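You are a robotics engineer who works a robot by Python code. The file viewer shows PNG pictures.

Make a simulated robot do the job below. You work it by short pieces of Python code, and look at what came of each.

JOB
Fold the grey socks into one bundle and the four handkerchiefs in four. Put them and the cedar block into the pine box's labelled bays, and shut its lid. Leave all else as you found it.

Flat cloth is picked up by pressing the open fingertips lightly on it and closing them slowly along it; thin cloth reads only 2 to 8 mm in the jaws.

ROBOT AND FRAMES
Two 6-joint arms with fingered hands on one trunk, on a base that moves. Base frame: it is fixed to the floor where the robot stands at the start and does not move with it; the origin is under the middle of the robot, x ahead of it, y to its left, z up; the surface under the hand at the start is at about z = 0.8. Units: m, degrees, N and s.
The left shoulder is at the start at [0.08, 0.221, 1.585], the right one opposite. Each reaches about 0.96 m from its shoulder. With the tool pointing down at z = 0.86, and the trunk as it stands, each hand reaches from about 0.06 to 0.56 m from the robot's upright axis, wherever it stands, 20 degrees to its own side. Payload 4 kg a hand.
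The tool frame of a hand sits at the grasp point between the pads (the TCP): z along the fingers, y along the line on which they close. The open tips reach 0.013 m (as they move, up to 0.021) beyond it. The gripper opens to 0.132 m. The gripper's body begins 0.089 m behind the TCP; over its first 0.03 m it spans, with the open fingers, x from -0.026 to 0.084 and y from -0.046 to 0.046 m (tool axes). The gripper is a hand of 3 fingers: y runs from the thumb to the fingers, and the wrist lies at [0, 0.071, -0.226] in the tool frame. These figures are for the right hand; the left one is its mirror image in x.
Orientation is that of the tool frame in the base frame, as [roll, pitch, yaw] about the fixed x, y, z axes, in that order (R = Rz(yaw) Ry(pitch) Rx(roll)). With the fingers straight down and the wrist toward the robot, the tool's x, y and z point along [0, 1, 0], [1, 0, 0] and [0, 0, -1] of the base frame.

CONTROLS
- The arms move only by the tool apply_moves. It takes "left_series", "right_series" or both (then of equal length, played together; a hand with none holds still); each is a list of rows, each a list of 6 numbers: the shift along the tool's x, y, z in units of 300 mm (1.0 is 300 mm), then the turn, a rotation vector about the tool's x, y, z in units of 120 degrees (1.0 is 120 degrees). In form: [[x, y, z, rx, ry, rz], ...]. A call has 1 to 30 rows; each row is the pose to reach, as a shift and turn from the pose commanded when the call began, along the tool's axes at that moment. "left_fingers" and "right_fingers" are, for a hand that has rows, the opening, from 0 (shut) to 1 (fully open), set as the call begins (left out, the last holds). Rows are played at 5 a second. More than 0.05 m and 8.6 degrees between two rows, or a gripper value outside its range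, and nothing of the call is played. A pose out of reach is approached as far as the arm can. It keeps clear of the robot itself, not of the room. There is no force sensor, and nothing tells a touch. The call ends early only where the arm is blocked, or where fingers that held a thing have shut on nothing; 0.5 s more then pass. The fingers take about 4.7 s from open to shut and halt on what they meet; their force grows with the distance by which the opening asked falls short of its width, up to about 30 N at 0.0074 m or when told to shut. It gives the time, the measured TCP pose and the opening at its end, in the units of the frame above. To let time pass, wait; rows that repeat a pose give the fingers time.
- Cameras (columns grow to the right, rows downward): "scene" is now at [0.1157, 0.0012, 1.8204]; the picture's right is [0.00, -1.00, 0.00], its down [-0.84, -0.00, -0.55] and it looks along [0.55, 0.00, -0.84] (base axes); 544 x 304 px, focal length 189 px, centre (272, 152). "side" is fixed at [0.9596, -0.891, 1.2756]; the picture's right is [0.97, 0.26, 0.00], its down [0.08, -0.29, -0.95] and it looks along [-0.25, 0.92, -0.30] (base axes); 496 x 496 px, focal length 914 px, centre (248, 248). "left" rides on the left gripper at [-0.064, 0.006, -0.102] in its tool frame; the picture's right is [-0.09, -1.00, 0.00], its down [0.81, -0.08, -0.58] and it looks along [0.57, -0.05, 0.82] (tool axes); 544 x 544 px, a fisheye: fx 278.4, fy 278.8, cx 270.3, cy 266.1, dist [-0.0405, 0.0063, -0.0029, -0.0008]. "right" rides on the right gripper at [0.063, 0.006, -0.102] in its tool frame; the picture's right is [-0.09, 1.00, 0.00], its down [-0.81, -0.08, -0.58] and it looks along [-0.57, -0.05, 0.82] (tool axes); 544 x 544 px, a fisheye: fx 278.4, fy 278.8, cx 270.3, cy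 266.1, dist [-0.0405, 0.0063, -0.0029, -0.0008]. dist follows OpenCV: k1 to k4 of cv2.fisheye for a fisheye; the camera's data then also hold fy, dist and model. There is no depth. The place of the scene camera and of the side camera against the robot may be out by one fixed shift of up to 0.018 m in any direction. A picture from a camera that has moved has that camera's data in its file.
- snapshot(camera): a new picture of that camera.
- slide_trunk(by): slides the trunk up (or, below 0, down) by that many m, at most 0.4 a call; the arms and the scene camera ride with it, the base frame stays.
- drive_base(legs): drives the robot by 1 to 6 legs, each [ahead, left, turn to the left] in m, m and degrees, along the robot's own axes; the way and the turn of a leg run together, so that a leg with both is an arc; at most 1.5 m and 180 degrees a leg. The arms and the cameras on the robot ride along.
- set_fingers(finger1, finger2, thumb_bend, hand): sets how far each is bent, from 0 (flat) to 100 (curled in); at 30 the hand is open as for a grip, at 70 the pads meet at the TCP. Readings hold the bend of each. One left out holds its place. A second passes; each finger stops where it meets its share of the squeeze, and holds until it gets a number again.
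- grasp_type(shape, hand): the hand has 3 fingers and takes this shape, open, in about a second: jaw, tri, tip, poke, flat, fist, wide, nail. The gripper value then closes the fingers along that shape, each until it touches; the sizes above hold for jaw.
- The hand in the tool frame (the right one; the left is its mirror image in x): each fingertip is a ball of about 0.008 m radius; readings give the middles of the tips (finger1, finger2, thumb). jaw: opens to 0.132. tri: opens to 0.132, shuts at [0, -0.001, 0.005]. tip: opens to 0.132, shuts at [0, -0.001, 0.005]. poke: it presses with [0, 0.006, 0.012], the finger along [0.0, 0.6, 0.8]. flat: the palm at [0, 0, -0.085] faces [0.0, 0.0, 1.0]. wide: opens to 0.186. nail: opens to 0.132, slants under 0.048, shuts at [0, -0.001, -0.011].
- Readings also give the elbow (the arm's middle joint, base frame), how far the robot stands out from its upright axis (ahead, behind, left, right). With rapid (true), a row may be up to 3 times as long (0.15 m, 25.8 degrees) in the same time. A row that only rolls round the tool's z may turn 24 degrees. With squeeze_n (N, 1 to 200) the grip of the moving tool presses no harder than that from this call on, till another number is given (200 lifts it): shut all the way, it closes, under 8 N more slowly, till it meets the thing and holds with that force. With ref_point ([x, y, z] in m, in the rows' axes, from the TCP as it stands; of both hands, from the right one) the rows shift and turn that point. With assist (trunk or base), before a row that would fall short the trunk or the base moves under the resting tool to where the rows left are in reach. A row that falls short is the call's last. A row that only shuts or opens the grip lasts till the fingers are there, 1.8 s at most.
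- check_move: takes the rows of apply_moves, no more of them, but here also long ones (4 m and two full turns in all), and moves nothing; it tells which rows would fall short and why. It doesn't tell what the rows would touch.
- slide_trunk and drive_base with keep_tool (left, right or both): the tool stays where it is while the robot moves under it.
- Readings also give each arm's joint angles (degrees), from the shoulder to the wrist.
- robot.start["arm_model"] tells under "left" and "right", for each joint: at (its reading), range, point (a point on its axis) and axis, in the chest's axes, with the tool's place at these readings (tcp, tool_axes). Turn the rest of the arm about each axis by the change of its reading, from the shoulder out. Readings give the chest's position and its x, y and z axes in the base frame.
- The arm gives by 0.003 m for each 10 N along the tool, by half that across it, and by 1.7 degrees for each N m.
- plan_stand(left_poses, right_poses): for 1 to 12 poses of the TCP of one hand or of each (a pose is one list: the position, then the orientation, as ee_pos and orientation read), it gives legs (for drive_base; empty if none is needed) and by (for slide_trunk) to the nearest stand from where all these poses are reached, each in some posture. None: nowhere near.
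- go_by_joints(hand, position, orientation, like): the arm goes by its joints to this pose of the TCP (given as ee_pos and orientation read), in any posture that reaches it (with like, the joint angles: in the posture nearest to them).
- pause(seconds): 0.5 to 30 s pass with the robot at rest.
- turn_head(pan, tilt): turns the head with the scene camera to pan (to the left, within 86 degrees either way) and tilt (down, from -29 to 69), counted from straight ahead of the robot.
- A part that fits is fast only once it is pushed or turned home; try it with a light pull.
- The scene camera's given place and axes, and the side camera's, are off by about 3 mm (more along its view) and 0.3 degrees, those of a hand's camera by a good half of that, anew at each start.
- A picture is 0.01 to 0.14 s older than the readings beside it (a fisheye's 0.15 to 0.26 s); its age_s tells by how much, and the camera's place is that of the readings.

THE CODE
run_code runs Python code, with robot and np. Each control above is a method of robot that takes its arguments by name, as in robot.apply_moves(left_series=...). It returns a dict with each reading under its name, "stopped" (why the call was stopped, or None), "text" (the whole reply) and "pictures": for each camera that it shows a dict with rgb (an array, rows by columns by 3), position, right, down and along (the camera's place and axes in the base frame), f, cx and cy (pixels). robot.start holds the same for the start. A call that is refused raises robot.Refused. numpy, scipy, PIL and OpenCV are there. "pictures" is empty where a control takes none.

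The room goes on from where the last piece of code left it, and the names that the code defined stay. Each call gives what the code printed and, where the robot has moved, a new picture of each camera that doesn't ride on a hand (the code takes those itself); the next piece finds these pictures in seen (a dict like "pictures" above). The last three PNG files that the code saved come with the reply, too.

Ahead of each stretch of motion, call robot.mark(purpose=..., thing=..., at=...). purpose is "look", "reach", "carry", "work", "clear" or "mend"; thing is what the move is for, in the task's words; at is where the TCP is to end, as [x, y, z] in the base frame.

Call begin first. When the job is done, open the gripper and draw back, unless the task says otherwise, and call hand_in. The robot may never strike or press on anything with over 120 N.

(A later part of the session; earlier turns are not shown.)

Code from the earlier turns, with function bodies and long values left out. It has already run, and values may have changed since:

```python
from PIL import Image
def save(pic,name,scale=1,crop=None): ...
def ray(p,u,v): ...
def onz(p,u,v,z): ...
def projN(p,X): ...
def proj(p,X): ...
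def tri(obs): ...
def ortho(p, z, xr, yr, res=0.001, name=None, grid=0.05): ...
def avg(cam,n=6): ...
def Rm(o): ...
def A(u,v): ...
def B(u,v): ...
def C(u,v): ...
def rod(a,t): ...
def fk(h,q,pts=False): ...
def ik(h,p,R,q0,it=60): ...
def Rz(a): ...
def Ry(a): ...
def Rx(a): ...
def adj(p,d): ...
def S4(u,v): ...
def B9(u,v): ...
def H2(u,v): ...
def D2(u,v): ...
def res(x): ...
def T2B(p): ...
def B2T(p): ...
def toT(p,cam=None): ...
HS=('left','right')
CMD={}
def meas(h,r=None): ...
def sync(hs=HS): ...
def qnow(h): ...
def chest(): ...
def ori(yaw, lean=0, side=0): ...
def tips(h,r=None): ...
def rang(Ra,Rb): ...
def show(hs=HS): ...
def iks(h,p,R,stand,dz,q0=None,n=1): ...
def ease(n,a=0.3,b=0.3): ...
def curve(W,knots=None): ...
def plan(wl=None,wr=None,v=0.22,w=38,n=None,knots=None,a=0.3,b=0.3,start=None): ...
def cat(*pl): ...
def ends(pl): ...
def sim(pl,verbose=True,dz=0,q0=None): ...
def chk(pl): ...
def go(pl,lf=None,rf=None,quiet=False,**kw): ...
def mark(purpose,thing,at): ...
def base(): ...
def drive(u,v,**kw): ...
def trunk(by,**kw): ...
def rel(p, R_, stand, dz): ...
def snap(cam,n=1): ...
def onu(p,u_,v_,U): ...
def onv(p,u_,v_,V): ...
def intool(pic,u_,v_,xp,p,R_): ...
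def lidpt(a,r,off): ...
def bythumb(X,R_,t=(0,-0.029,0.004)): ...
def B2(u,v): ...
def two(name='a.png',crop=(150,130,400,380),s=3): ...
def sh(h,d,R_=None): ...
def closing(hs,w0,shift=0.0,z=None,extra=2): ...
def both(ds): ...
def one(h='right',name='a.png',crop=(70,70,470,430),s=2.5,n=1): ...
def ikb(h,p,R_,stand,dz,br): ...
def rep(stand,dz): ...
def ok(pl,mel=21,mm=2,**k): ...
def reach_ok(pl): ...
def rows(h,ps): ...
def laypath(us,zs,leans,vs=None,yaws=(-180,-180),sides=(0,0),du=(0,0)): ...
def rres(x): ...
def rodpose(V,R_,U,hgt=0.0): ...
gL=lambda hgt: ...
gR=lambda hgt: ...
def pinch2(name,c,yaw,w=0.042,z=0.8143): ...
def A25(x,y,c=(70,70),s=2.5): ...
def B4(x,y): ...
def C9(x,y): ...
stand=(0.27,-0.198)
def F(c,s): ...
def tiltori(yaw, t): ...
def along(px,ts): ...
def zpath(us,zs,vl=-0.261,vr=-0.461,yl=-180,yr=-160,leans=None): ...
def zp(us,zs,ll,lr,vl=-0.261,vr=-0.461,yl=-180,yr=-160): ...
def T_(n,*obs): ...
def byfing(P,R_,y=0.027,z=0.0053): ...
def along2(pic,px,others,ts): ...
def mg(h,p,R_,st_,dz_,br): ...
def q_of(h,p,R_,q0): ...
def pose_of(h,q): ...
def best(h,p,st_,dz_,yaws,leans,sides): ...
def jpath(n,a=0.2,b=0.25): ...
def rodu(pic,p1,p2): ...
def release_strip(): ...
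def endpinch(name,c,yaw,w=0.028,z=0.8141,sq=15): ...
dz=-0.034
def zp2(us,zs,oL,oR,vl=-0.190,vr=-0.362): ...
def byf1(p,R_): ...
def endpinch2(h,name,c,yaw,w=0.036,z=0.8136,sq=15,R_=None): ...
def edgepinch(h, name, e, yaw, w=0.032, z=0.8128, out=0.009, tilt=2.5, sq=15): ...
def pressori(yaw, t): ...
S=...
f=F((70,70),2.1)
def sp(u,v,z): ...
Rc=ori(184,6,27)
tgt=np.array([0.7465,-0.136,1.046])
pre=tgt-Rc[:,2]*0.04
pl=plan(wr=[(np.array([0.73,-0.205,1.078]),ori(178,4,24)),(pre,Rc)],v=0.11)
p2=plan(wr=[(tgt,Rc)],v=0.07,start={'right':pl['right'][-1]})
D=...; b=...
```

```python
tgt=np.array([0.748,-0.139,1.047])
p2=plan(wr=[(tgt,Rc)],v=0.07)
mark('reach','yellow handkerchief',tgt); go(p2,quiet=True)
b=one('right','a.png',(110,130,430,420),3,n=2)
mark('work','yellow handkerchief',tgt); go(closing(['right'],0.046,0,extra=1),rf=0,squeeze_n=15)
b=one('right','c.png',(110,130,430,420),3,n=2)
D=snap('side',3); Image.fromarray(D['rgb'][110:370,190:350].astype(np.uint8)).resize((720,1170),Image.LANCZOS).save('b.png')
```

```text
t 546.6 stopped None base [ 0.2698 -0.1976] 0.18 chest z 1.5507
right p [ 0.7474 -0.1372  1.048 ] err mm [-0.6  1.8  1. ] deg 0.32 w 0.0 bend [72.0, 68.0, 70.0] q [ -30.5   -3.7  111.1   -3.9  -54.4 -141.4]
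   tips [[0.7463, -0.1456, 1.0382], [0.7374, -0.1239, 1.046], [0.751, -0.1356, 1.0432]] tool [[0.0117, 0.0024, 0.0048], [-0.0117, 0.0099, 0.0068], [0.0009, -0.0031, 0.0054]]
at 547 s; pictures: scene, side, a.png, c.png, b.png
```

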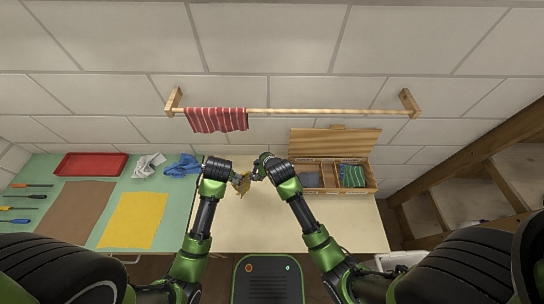

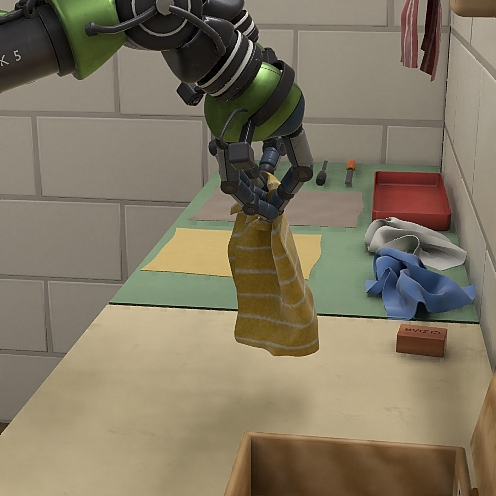

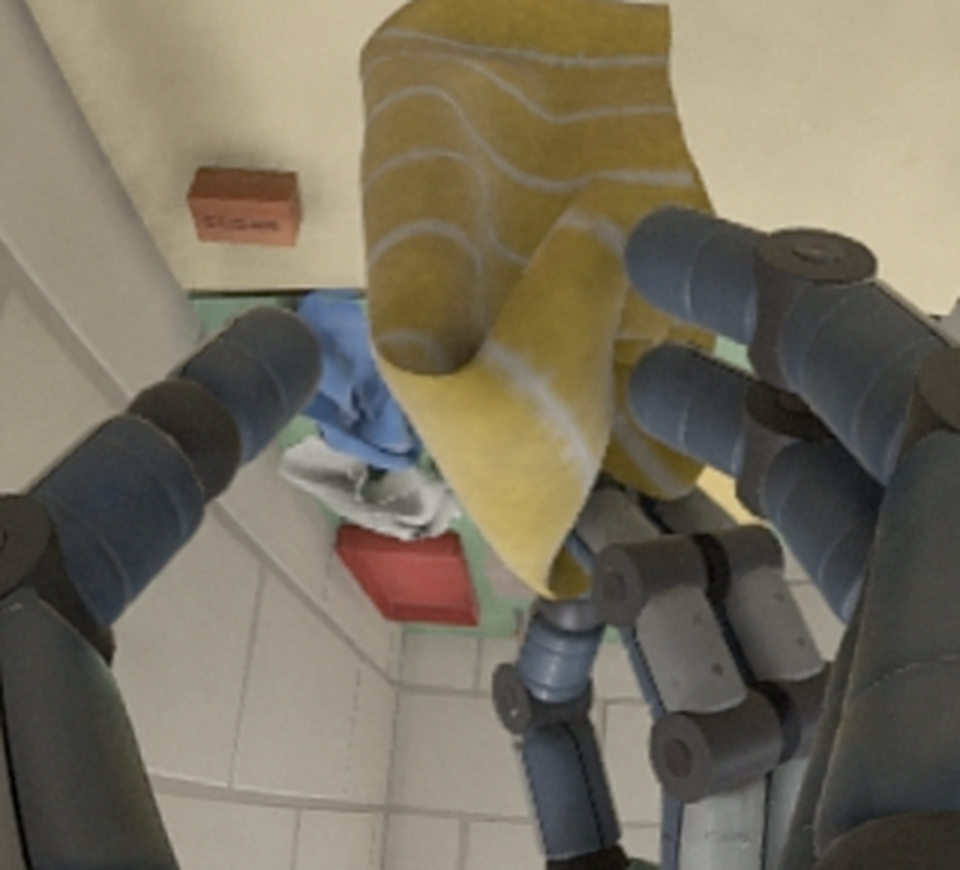

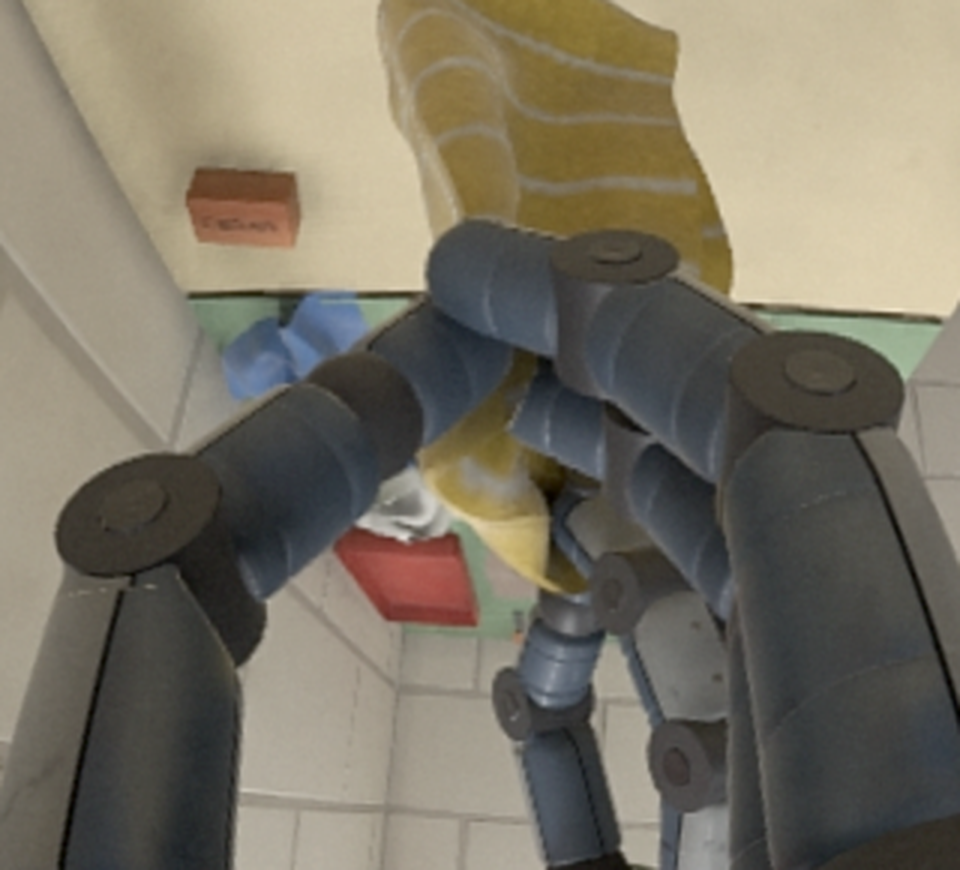

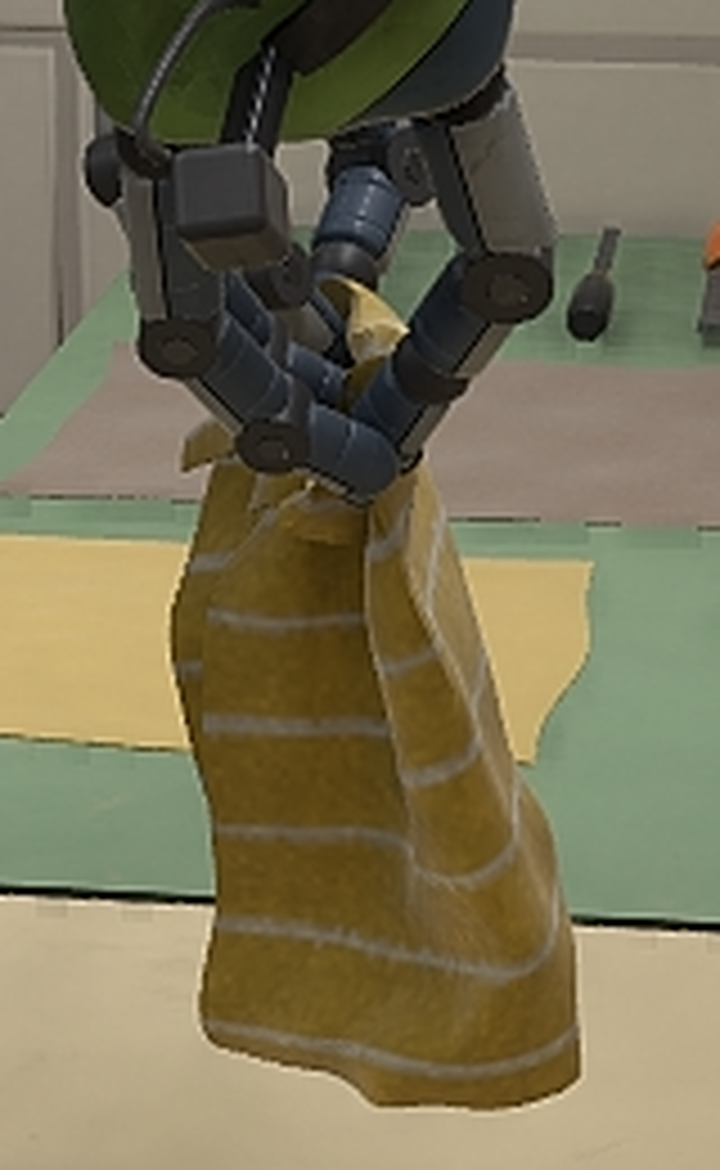

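```python
wl=[(np.array(p),ori(*o)) for p,o in (((0.665,-0.105,1.043),(-150,4,-20)),((0.585,-0.142,1.030),(-178,-2,-18)))]
wr=[(np.array(p),ori(*o)) for p,o in (((0.675,-0.180,1.031),(181,3,23)),((0.585,-0.221,1.012),(178,-2,18)))]
pl=plan(wl=wl,wr=wr,v=0.11,w=30)
print([round(float(np.linalg.norm(a[0]-b[0])),3) for a,b in zip(pl['left'],pl['right'])])
if ok(pl) and reach_ok(pl):
    mark('carry','yellow handkerchief',pl['right'][-1][0]); go(pl)
    a,b=two('c.png',crop=(70,20,470,440),s=2.1)
    D=snap('side',3); Image.fromarray(D['rgb'][150:450,0:240].astype(np.uint8)).resize((960,1200),Image.LANCZOS).save('b.png')
    S=snap('scene',4); Image.fromarray(S['rgb'][175:250,225:315].astype(np.uint8)).resize((1080,900),Image.BICUBIC).save('a.png')
```

```text
[0.075, 0.075, 0.075, 0.077, 0.078, 0.079, 0.08, 0.081, 0.081, 0.082, 0.081, 0.081, 0.081]
sim left n 13 margin 15 (12, array([ -29.,  -28.,  132.,   -7.,  -64., -142.])) max joint step 4 err 0.0001 end [ -29.  -28.  132.   -7.  -64. -142.]
sim right n 13 margin 20 (12, array([ -37.,  -25.,  127.,  -12.,  -63., -133.])) max joint step 2 err 0.0000 end [ -37.  -25.  127.  -12.  -63. -133.]
t 549.7 stopped None base [ 0.2698 -0.1976] 0.18 chest z 1.5507
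left p [ 0.5842 -0.142   1.0297] err mm [-0.8  0.  -0.3] deg 0.54 w 0.0021 bend [72.0, 72.0, 68.0] q [ -30.   -28.5  132.2   -7.9  -63.3 -140.9]
   tips [[0.5813, -0.1318, 1.0228], [0.581, -0.1551, 1.0289], [0.5932, -0.1422, 1.0273]] tool [[-0.0119, 0.0024, 0.0036], [0.0122, 0.0035, 0.0048], [-0.0002, -0.0091, 0.0021]]
right p [ 0.5845 -0.2198  1.0134] err mm [-0.5  1.2  1.4] deg 0.36 w 0.0 bend [72.0, 68.0, 70.0] q [ -37.3  -25.6  127.7  -12.6  -62.9 -132.9]
   tips [[0.5816, -0.2294, 1.0053], [0.5747, -0.2064, 1.011], [0.5874, -0.2191, 1.0079]] tool [[0.0117, 0.0024, 0.0048], [-0.0117, 0.0099, 0.0068], [0.0009, -0.0031, 0.0054]]
at 550 s; pictures: scene, side, c.png, b.png, a.png
```

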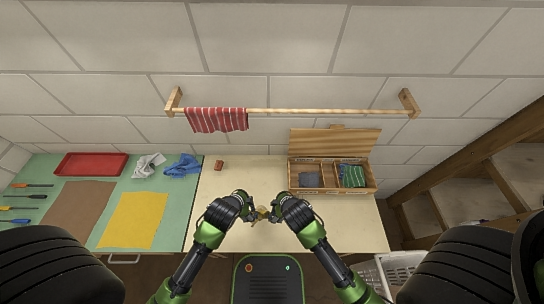

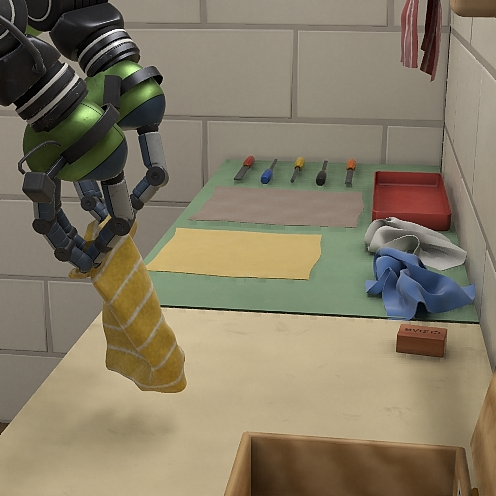

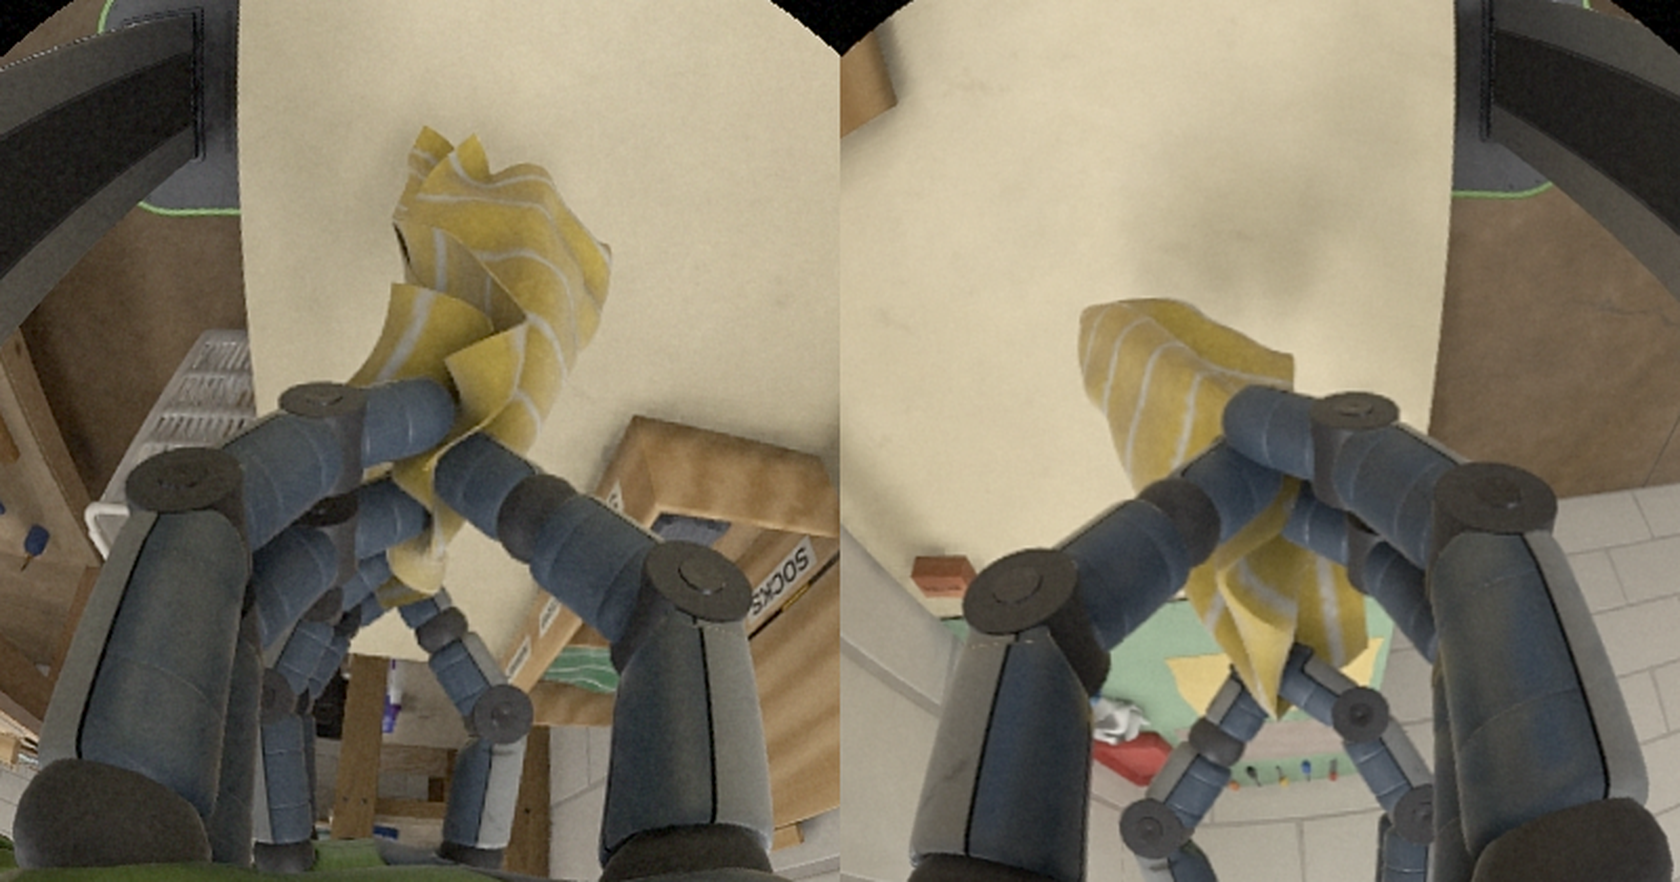

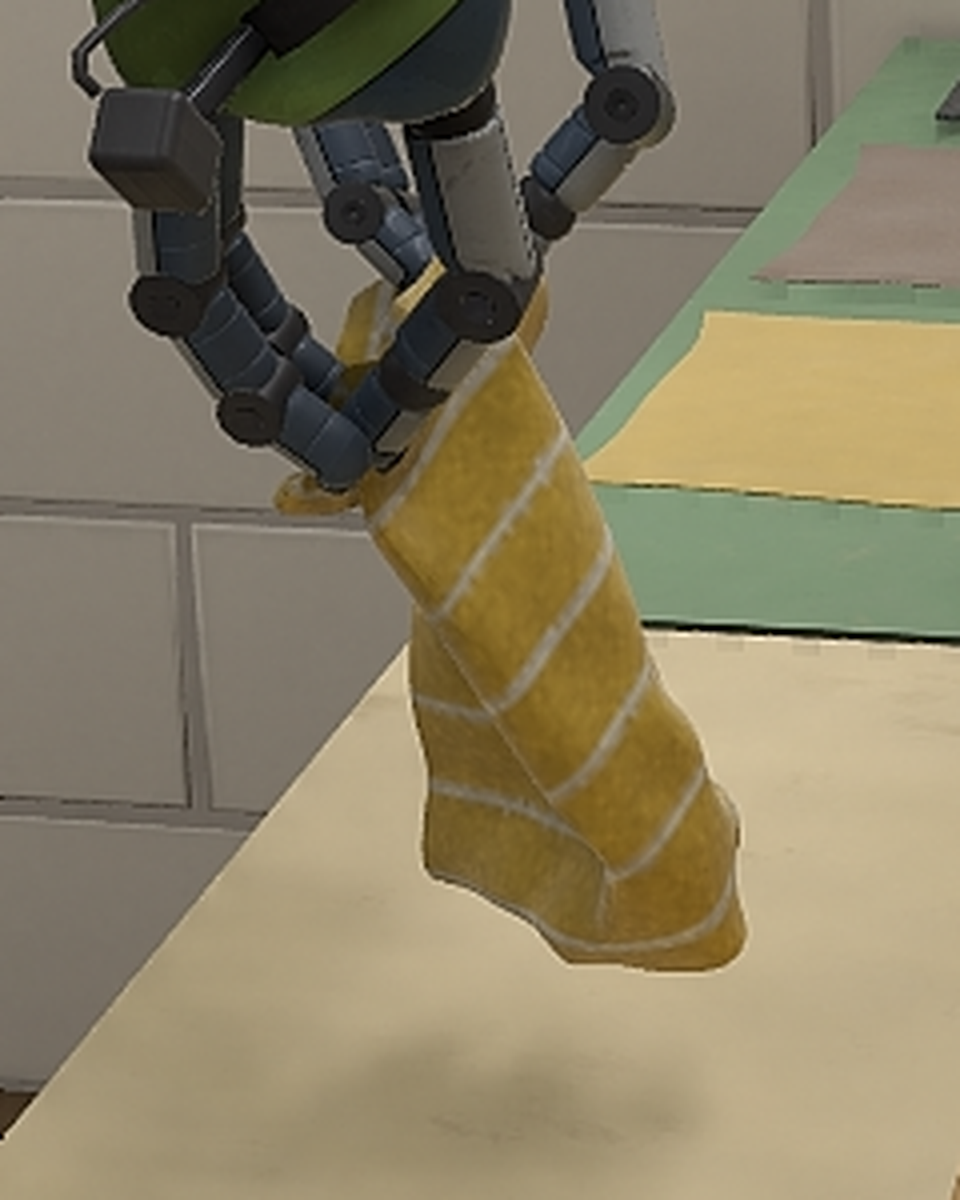

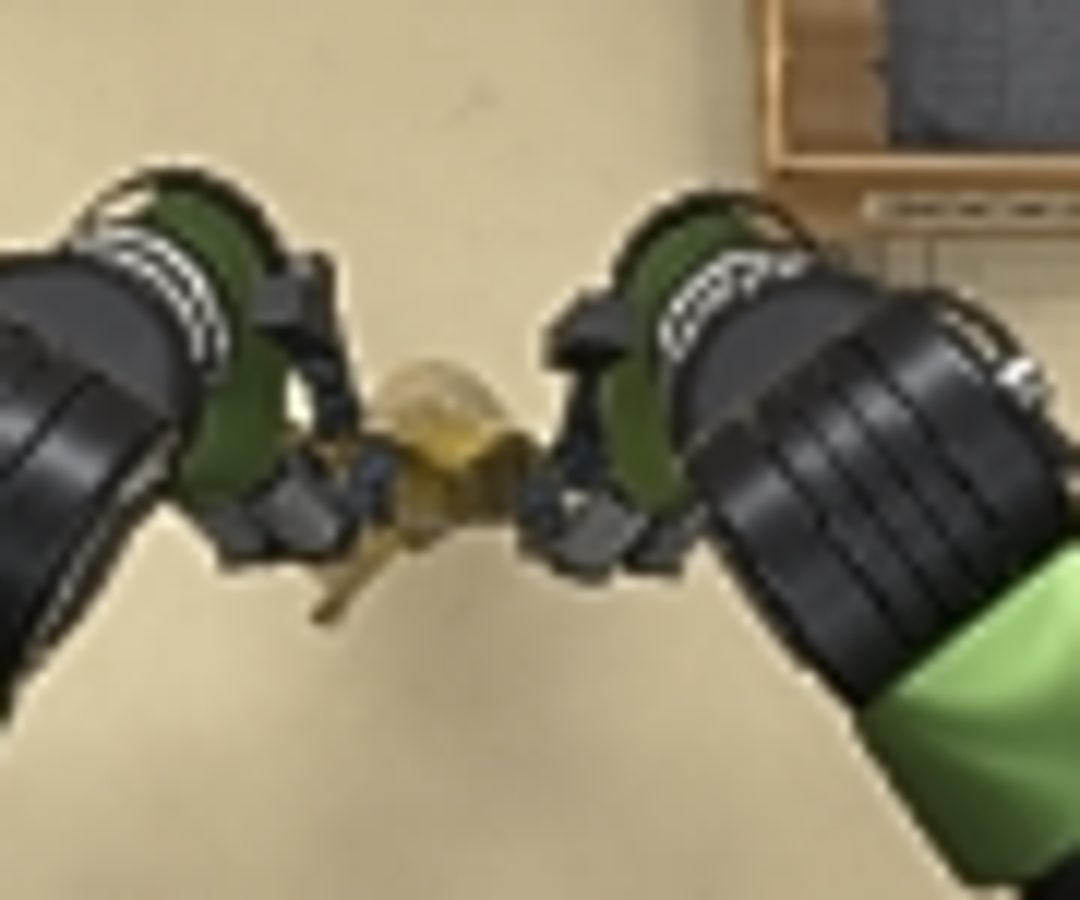

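```python
U=(0.60,0.655,0.73,0.79); Z=(0.975,0.935,0.878,0.835)
wl=[(np.array([u+d,-0.142,z+e]),ori(-178,l,-18)) for u,z,d,e,l in zip(U,Z,(0.002,0.008,0.014,0.018),(0.018,0.014,0.009,0.003),(0,2,5,8))]
wr=[(np.array([u,-0.221,z]),ori(177,l,18)) for u,z,l in zip(U,Z,(0,2,5,8))]
p1=plan(wl=wl,wr=wr,v=0.13)
st={h:p1[h][-1] for h in HS}
p2={h:[(st[h][0]+np.array([0.001*i,0,0.001*i]),st[h][1]) for i in range(1,7)] for h in HS}
p3=plan(wl=[(np.array([0.805,-0.125,0.885]),ori(-174,8,-16)),(np.array([0.72,0.02,0.90]),ori(-125,4,-10))],
        wr=[(np.array([0.79,-0.232,0.885]),ori(175,8,16)),(np.array([0.665,-0.185,0.89]),ori(150,0,5))],v=0.17,start={h:p2[h][-1] for h in HS},a=0.2)
if ok(cat(p1,p2,p3)) and reach_ok(cat(p1,p2,p3)):
    mark('mend','yellow handkerchief',p1['right'][-1][0]); go(p1,quiet=True); go(cat(p2,p3),lf=0.026,rf=0.026)
    a,b=two('c.png',crop=(50,50,490,470),s=1.9)
    D=snap('side',3); Image.fromarray(D['rgb'][330:496,100:400].astype(np.uint8)).resize((1500,830),Image.LANCZOS).save('b.png')
    ortho(b,0.804,(0.56,0.88),(-0.28,-0.04),res=0.0003,name='a.png',grid=0.02)
```

```text
sim left n 33 margin 16 (0, array([ -29.,  -28.,  131.,   -6.,  -63., -142.])) max joint step 8 err 0.0001 end [  -4.   -9.   98.  -27.  -66. -111.]
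sim right n 33 margin 21 (0, array([ -37.,  -25.,  126.,  -13.,  -62., -133.])) max joint step 7 err 0.0001 end [-44.  -3.  90. -36. -75. -98.]
t 557.7 stopped None base [ 0.2698 -0.1976] 0.18 chest z 1.5507
left p [0.72   0.0208 0.9006] err mm [-0.   0.8  0.6] deg 0.29 w 0.026 bend [62.0, 62.0, 62.0] q [  -4.1  -10.1   99.   -27.7  -65.7 -110.9]
   tips [[0.6985, 0.0088, 0.8954], [0.7178, -0.0037, 0.8999], [0.7328, 0.0382, 0.8942]] tool [[-0.0118, 0.0215, 0.0056], [0.0116, 0.0211, 0.0047], [-0.0002, -0.0222, 0.0043]]
right p [ 0.6652 -0.1829  0.891 ] err mm [0.2 2.1 1. ] deg 0.43 w 0.026 bend [63.0, 62.0, 62.0] q [-45.   -3.5  90.6 -36.7 -74.9 -97.5]
   tips [[0.6409, -0.1823, 0.886], [0.6542, -0.1617, 0.888], [0.6837, -0.1933, 0.8862]] tool [[0.0119, 0.0212, 0.0049], [-0.0127, 0.0199, 0.0048], [0.0001, -0.0214, 0.004]]
at 558 s; pictures: scene, side, c.png, b.png, a.png
```

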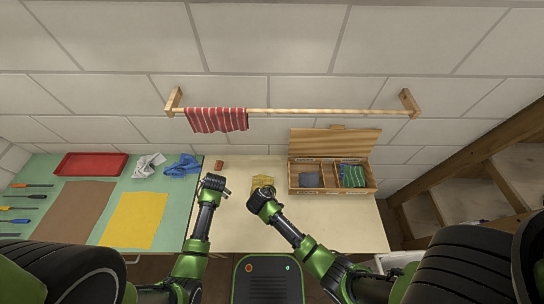

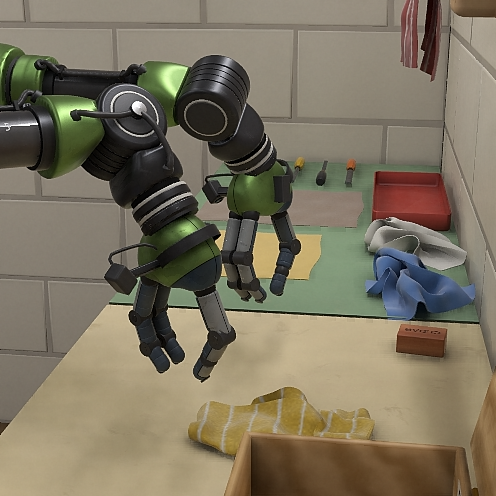

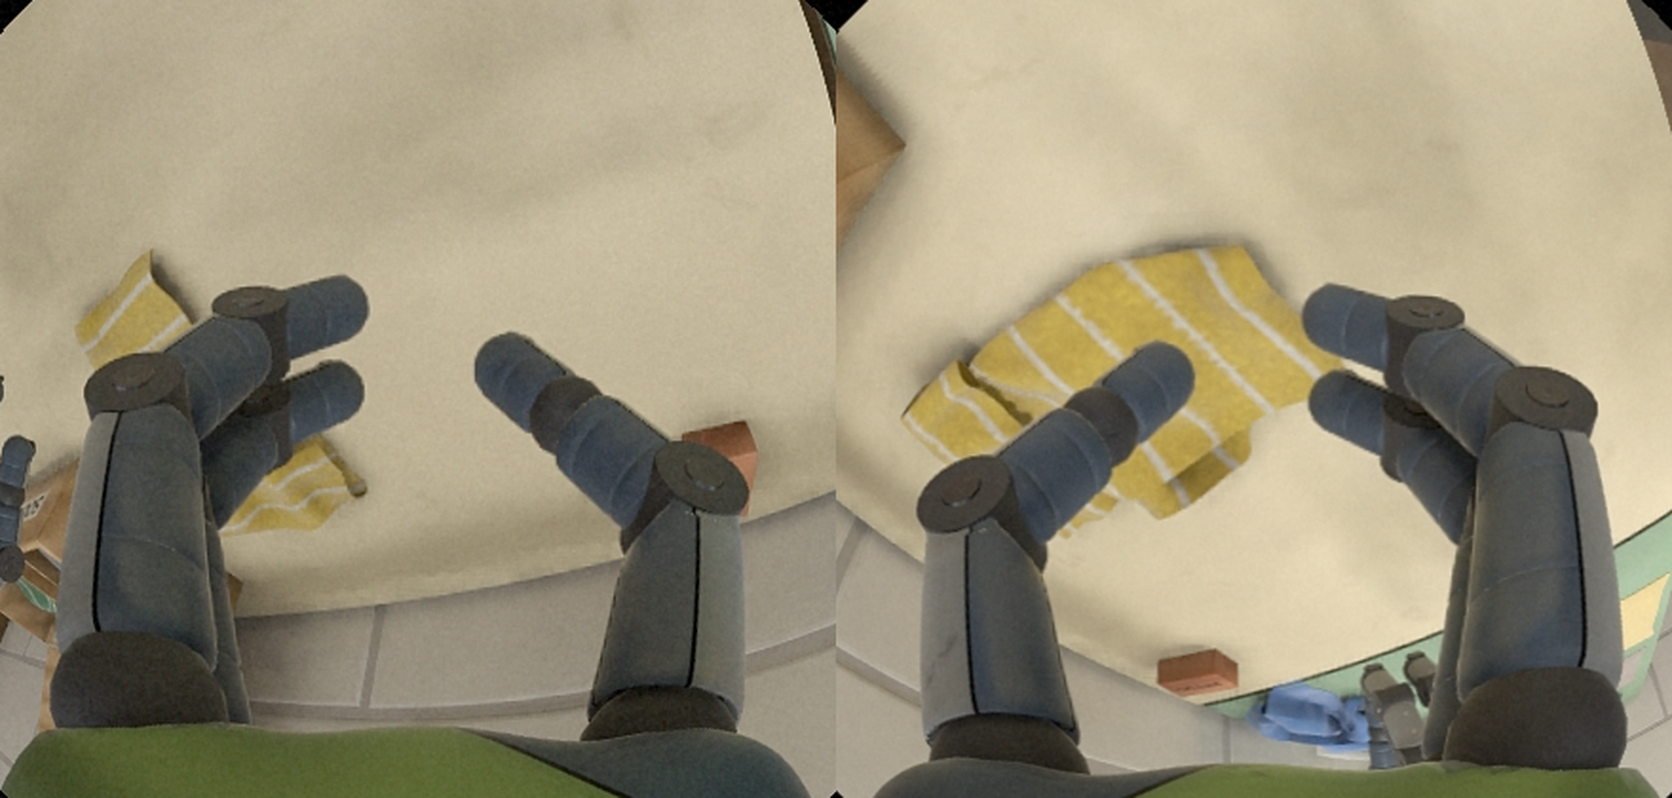

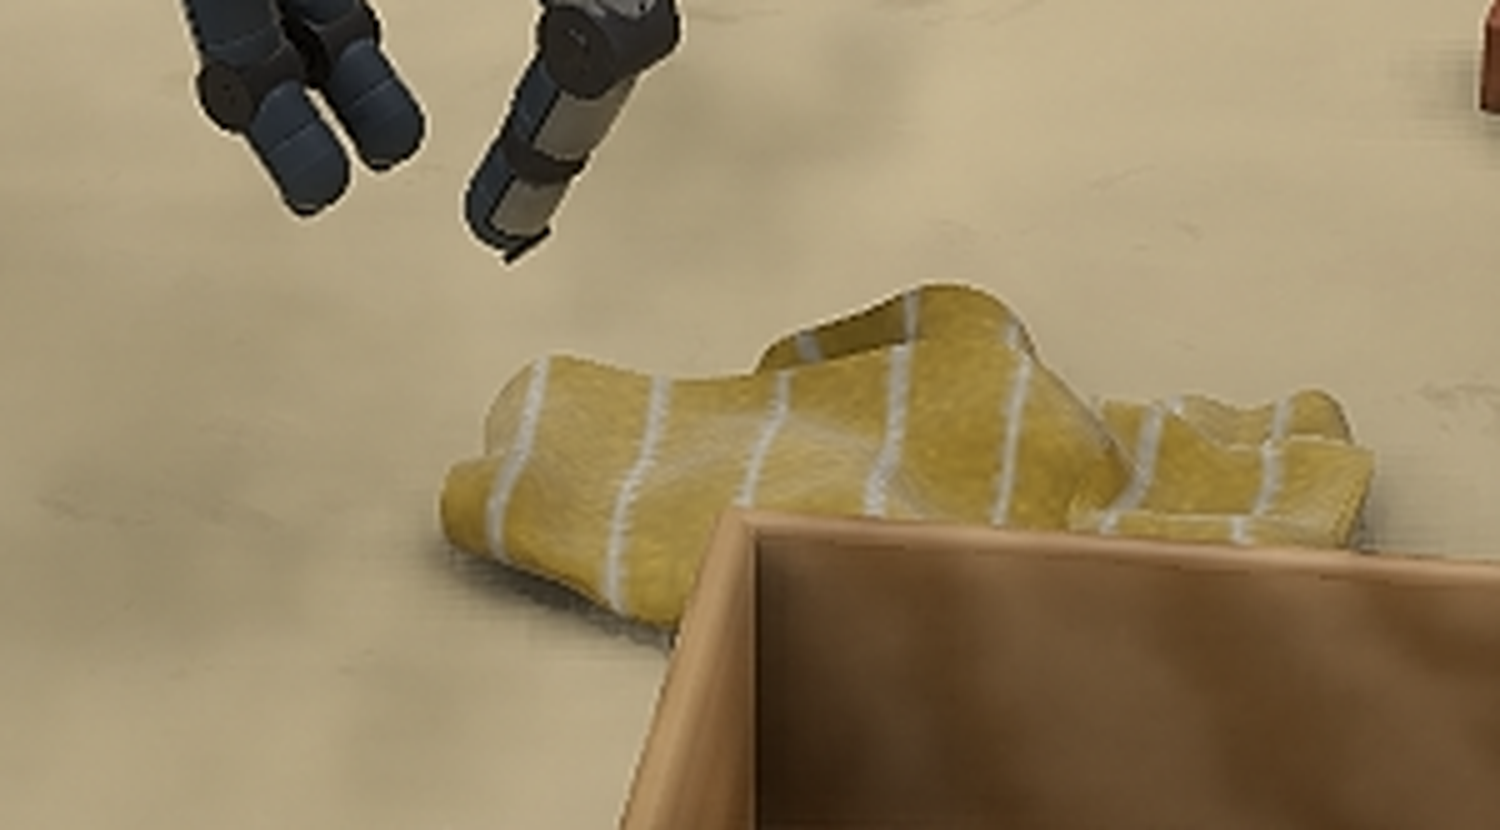

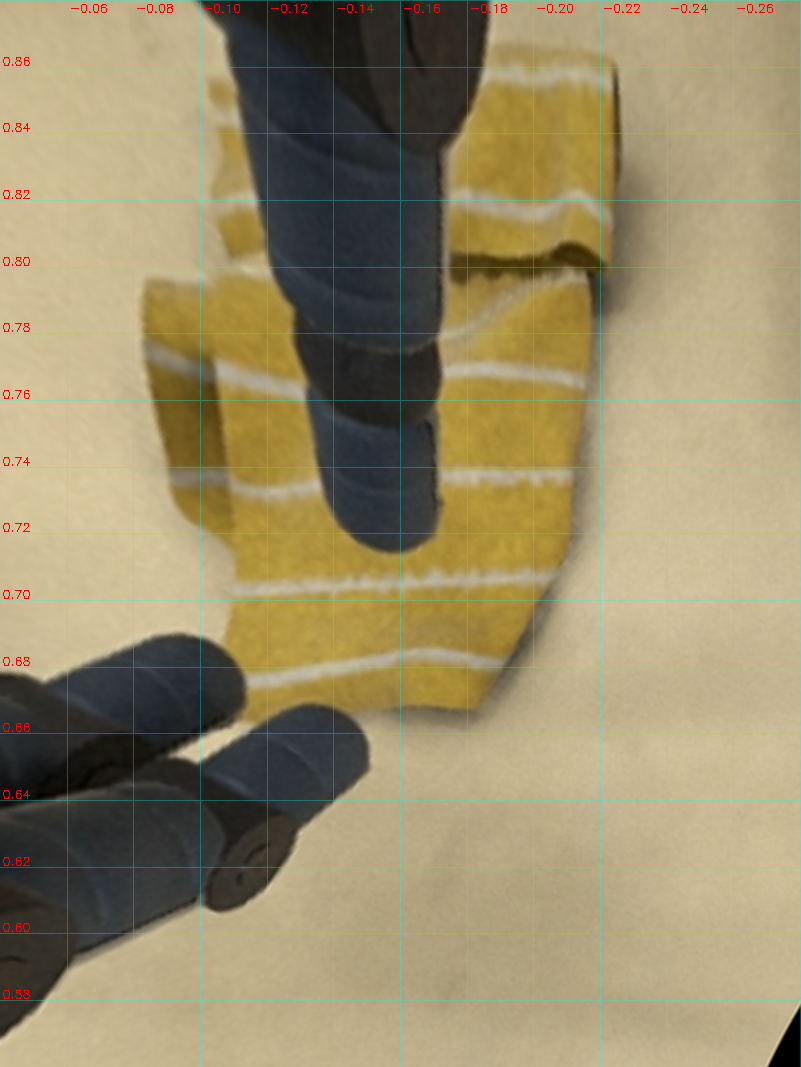

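```python
f=F((50,50),1.9)
T_('corner L/R',(a,*f(152,250)),(b,*f(1345-836,368)))
T_('corner L/D',(a,*f(152,250)),(D,100+487/5,330+430/5))
print(onz(a,*f(152,250),0.803),onz(a,*f(152,250),0.812))
a=one('left','a.png',(70,160,250,340),6,n=4)
```

```text
corner L/R [ 0.665 -0.107  0.799] [0.0003 0.0003]
corner L/D [ 0.662 -0.111  0.795] [0.0024 0.0024]
[ 0.66406784 -0.10317208  0.803     ] [ 0.66370217 -0.09499746  0.812     ]
at 558 s; pictures: a.png
```

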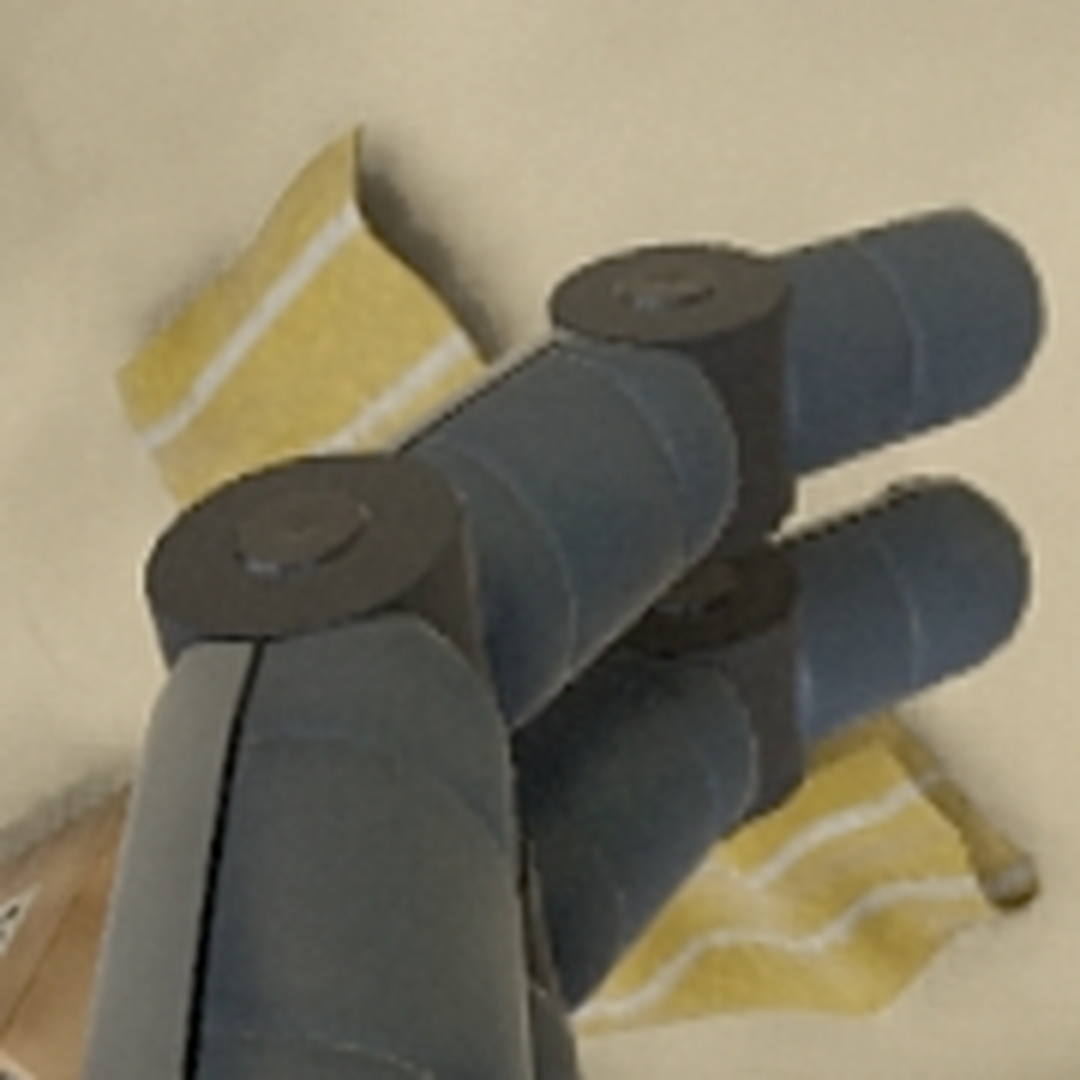

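```python
def chk(seq,nm=''):
    pl={'left':[(np.array(s[0]),ori(*s[1])) for s in seq],'right':[(np.array(s[2]),ori(*s[3])) for s in seq]}
    r=robot.check_move(**{h+'_series':rows(h,ps) for h,ps in pl.items()})
    t=r['text']; t=t[:t.find('left fingertips')] if 'left fingertips' in t else t
    ms=[(round(ikb('left',s[0],ori(*s[1]),stand,dz,-1)[0]),round(ikb('right',s[2],ori(*s[3]),stand,dz,-1)[0])) for s in seq]
    print(nm,ms,t[:330].replace('\n',' '))
for t in (10,12,14,17):
    chk([((0.68,-0.12,0.87),(-178,0,-t),(0.68,-0.26,0.87),(178,0,t)),((0.68,-0.185,0.815),(-180,0,-t),(0.68,-0.255,0.815),(180,0,t))],'centre %d'%t)
for oL,oR in (((-135,0,-22),(150,10,18)),((-120,0,-25),(135,12,22)),((-140,-5,-20),(160,12,15))):
    chk([((0.78,-0.12,1.0),oL,(0.60,-0.22,1.0),oR),((0.78,-0.27,1.04),oL,(0.58,-0.27,1.04),oR),((0.78,-0.15,0.93),oL,(0.58,-0.15,0.93),oR),((0.78,-0.03,0.83),oL,(0.58,-0.03,0.83),oR),((0.78,-0.14,0.9),oL,(0.58,-0.14,0.9),oR),((0.78,-0.25,0.826),oL,(0.58,-0.25,0.826),oR)],'side %s %s'%(oL,oR))
```

```text
centre 10 [(26, 30), (43, 32)] every row is in reach 
centre 12 [(23, 28), (42, 29)] every row is in reach 
centre 14 [(21, 26), (39, 26)] every row is in reach 
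centre 17 [(17, 22), (36, 21)] every row is in reach 
side (-135, 0, -22) (150, 10, 18) [(35, 24), (25, 12), (45, 39), (50, 37), (50, 42), (41, 42)] every row is in reach 
side (-120, 0, -25) (135, 12, 22) [(26, 24), (18, 12), (37, 33), (55, 37), (42, 36), (38, 42)] every row is in reach 
side (-140, -5, -20) (160, 12, 15) [(33, 24), (25, 12), (44, 41), (42, 35), (49, 42), (38, 41)] every row is in reach
at 558 s; pictures: scene, side
```

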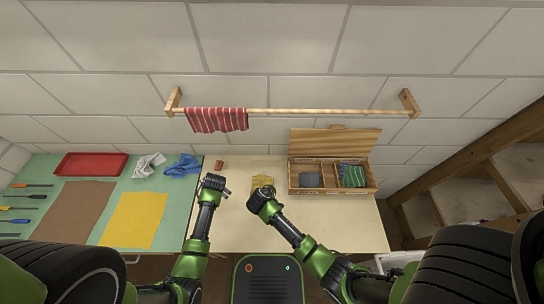

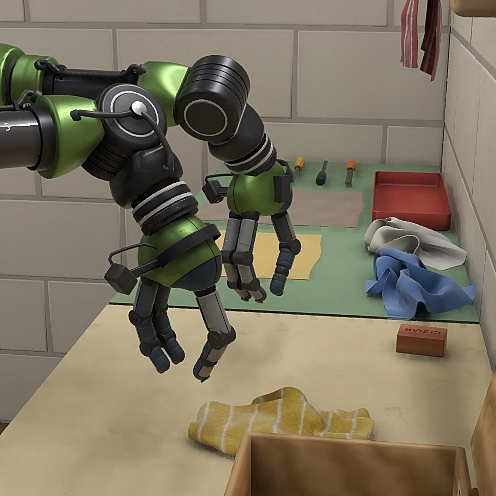

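```python
C=np.array([0.664,-0.1045]); yw=-56; d=np.array([np.cos(np.radians(yw)),np.sin(np.radians(yw))]); c=C+0.018*d+[-0.0005,-0.001]
Rp=ori(yw)
pl=plan(wl=[(np.array([0.69,-0.05,0.875]),ori(-88,2,-8)),(np.array([c[0],c[1],0.84]),ori(yw,0,-3)),(np.array([c[0],c[1],0.813]),Rp)],
        wr=[(np.array([0.665,-0.30,0.91]),ori(160,0,10)),(np.array([0.66,-0.35,0.92]),ori(168,0,14)),(np.array([0.66,-0.355,0.92]),ori(170,0,15))],v=0.16,w=40,b=0.45)
if ok(pl) and reach_ok(pl):
    mark('mend','yellow handkerchief',pl['left'][-1][0]); go(pl)
    a=one('left','a.png',(120,100,400,340),3.3,n=2)
```

```text
sim left n 17 margin 4 (12, array([ -27.,    6.,   72.,  -17., -111.,  -33.])) max joint step 9 err 0.0001 end [ -29.   11.   59.  -18. -106.  -27.]
sim right n 17 margin 10 (16, array([  -4.,  -21.,  109.,    3.,  -49., -162.])) max joint step 8 err 0.0001 end [  -4.  -21.  109.    3.  -49. -162.]
t 561.5 stopped None base [ 0.2698 -0.1976] 0.18 chest z 1.5508
left p [ 0.6737 -0.1205  0.8149] err mm [ 0.2 -0.1  1.9] deg 0.28 w 0.0262 bend [63.0, 63.0, 62.0] q [ -29.1   10.    61.   -17.7 -106.8  -26.4]
   tips [[0.6748, -0.1447, 0.8103], [0.6941, -0.1311, 0.8103], [0.6611, -0.1022, 0.8106]] tool [[-0.0127, 0.0206, 0.0046], [0.0109, 0.0202, 0.0047], [-0.0002, -0.0222, 0.0043]]
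right p [ 0.66   -0.354   0.9205] err mm [-0.   1.   0.5] deg 0.29 w 0.026 bend [63.0, 62.0, 62.0] q [  -4.5  -21.5  110.1    3.1  -48.6 -161.3]
   tips [[0.6371, -0.3605, 0.9136], [0.6426, -0.3374, 0.9199], [0.6811, -0.3566, 0.9157]] tool [[0.0119, 0.0212, 0.0049], [-0.0127, 0.0199, 0.0048], [0.0001, -0.0214, 0.004]]
at 561 s; pictures: scene, side, a.png
```

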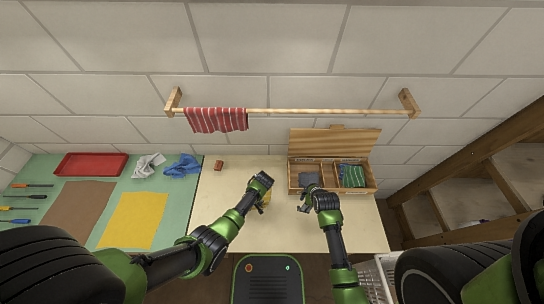

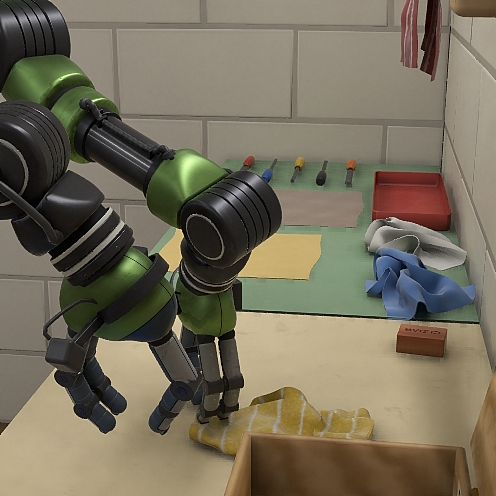

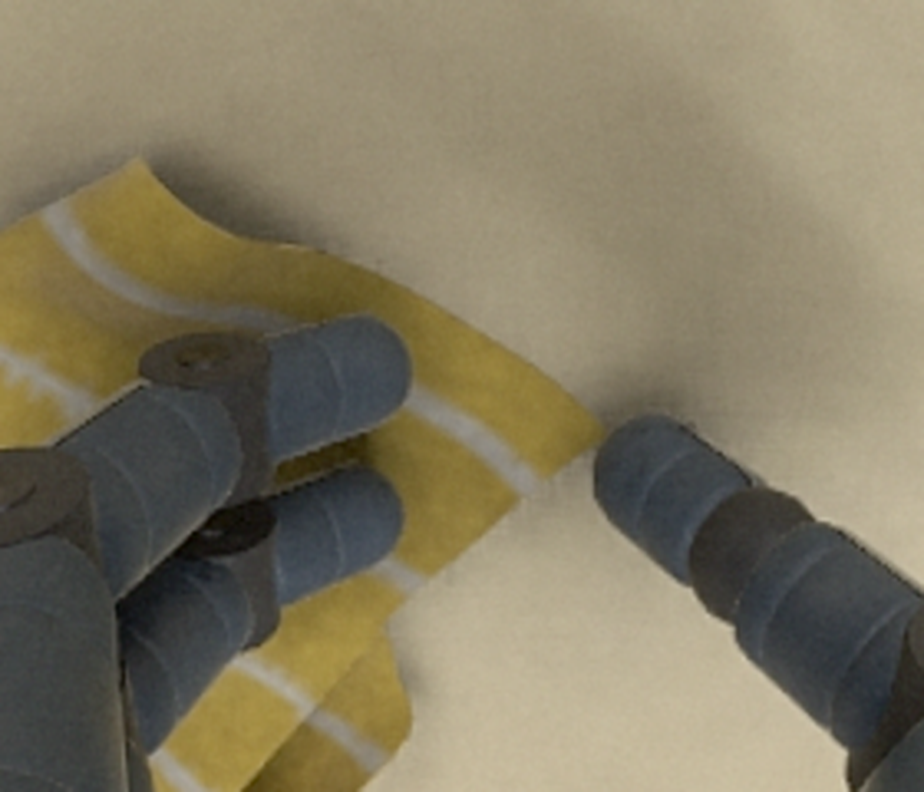

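```python
mark('work','yellow handkerchief',CMD['left'][0]); go(closing(['left'],0.026,0,extra=1),lf=0,squeeze_n=14)
a=one('left','a.png',(120,100,400,340),3.3,n=2)
```

```text
t 564.6 stopped None base [ 0.2698 -0.1976] 0.18 chest z 1.5507
left p [ 0.6747 -0.1208  0.8148] err mm [ 1.1 -0.4  1.8] deg 0.28 w 0.0 bend [72.0, 72.0, 70.0] q [ -29.1   10.2   60.7  -17.8 -106.8  -26.3]
   tips [[0.6658, -0.1294, 0.8096], [0.6864, -0.1151, 0.81], [0.6735, -0.118, 0.8106]] tool [[-0.0122, 0.0021, 0.0052], [0.0129, 0.0018, 0.0048], [0.0006, -0.003, 0.0042]]
at 565 s; pictures: scene, side, a.png
```

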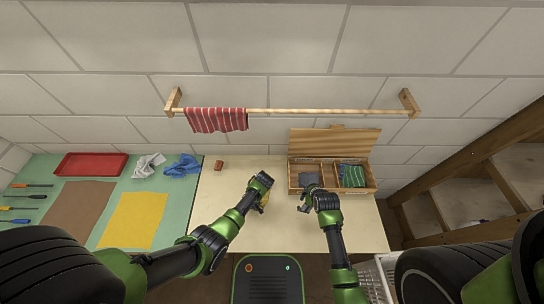

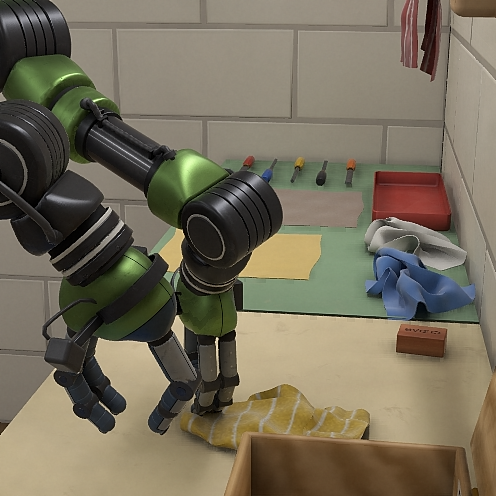

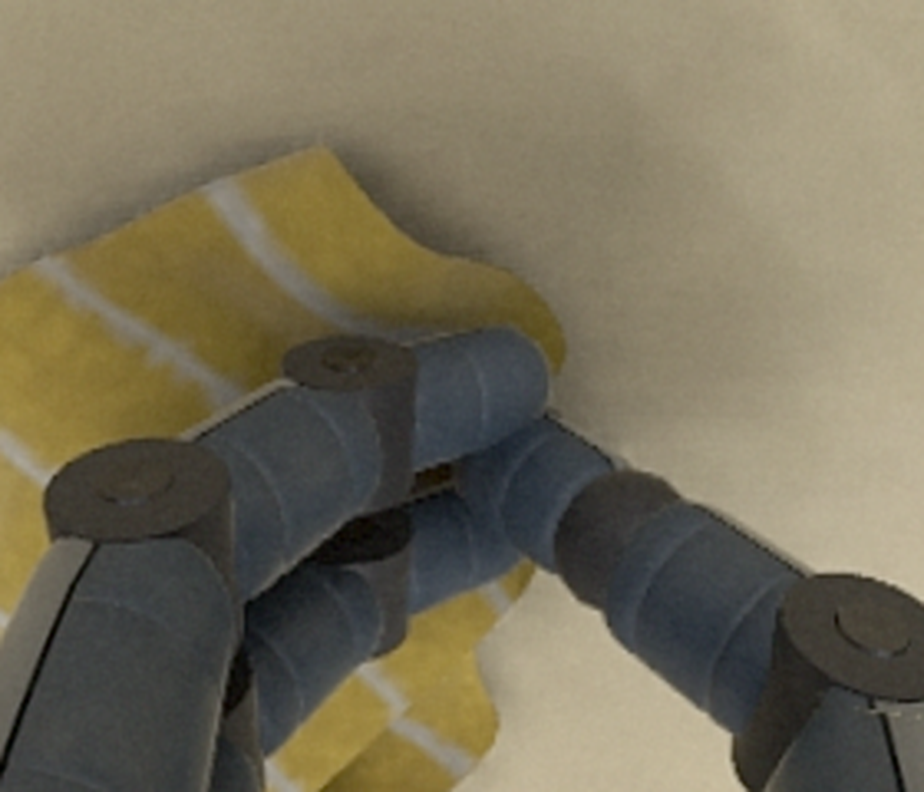

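```python
p0,R0=CMD['left']
pl={'left':[(p0+np.array([0,0,z]),R0) for z in (0.004,0.011,0.018,0.023,0.025,0.025)]}
mark('mend','yellow handkerchief',pl['left'][-1][0]); go(pl,lf=0.028)
a=one('left','a.png',(100,80,420,360),3.2,n=3)
ortho(a,0.804,(0.61,0.74),(-0.19,-0.06),res=0.00015,name='c.png',grid=0.02)
```

```text
t 566.0 stopped None base [ 0.2698 -0.1976] 0.18 chest z 1.5507
left p [ 0.6731 -0.1194  0.8378] err mm [-0.4  1.  -0.2] deg 0.18 w 0.027 bend [62.0, 62.0, 62.0] q [ -29.     8.2   67.5  -18.2 -111.5  -28. ]
   tips [[0.6755, -0.1443, 0.833], [0.6953, -0.1306, 0.8322], [0.6611, -0.1002, 0.8344]] tool [[-0.012, 0.0219, 0.0048], [0.0121, 0.0217, 0.0056], [0.0008, -0.0227, 0.0034]]
at 566 s; pictures: scene, side, a.png, c.png
```

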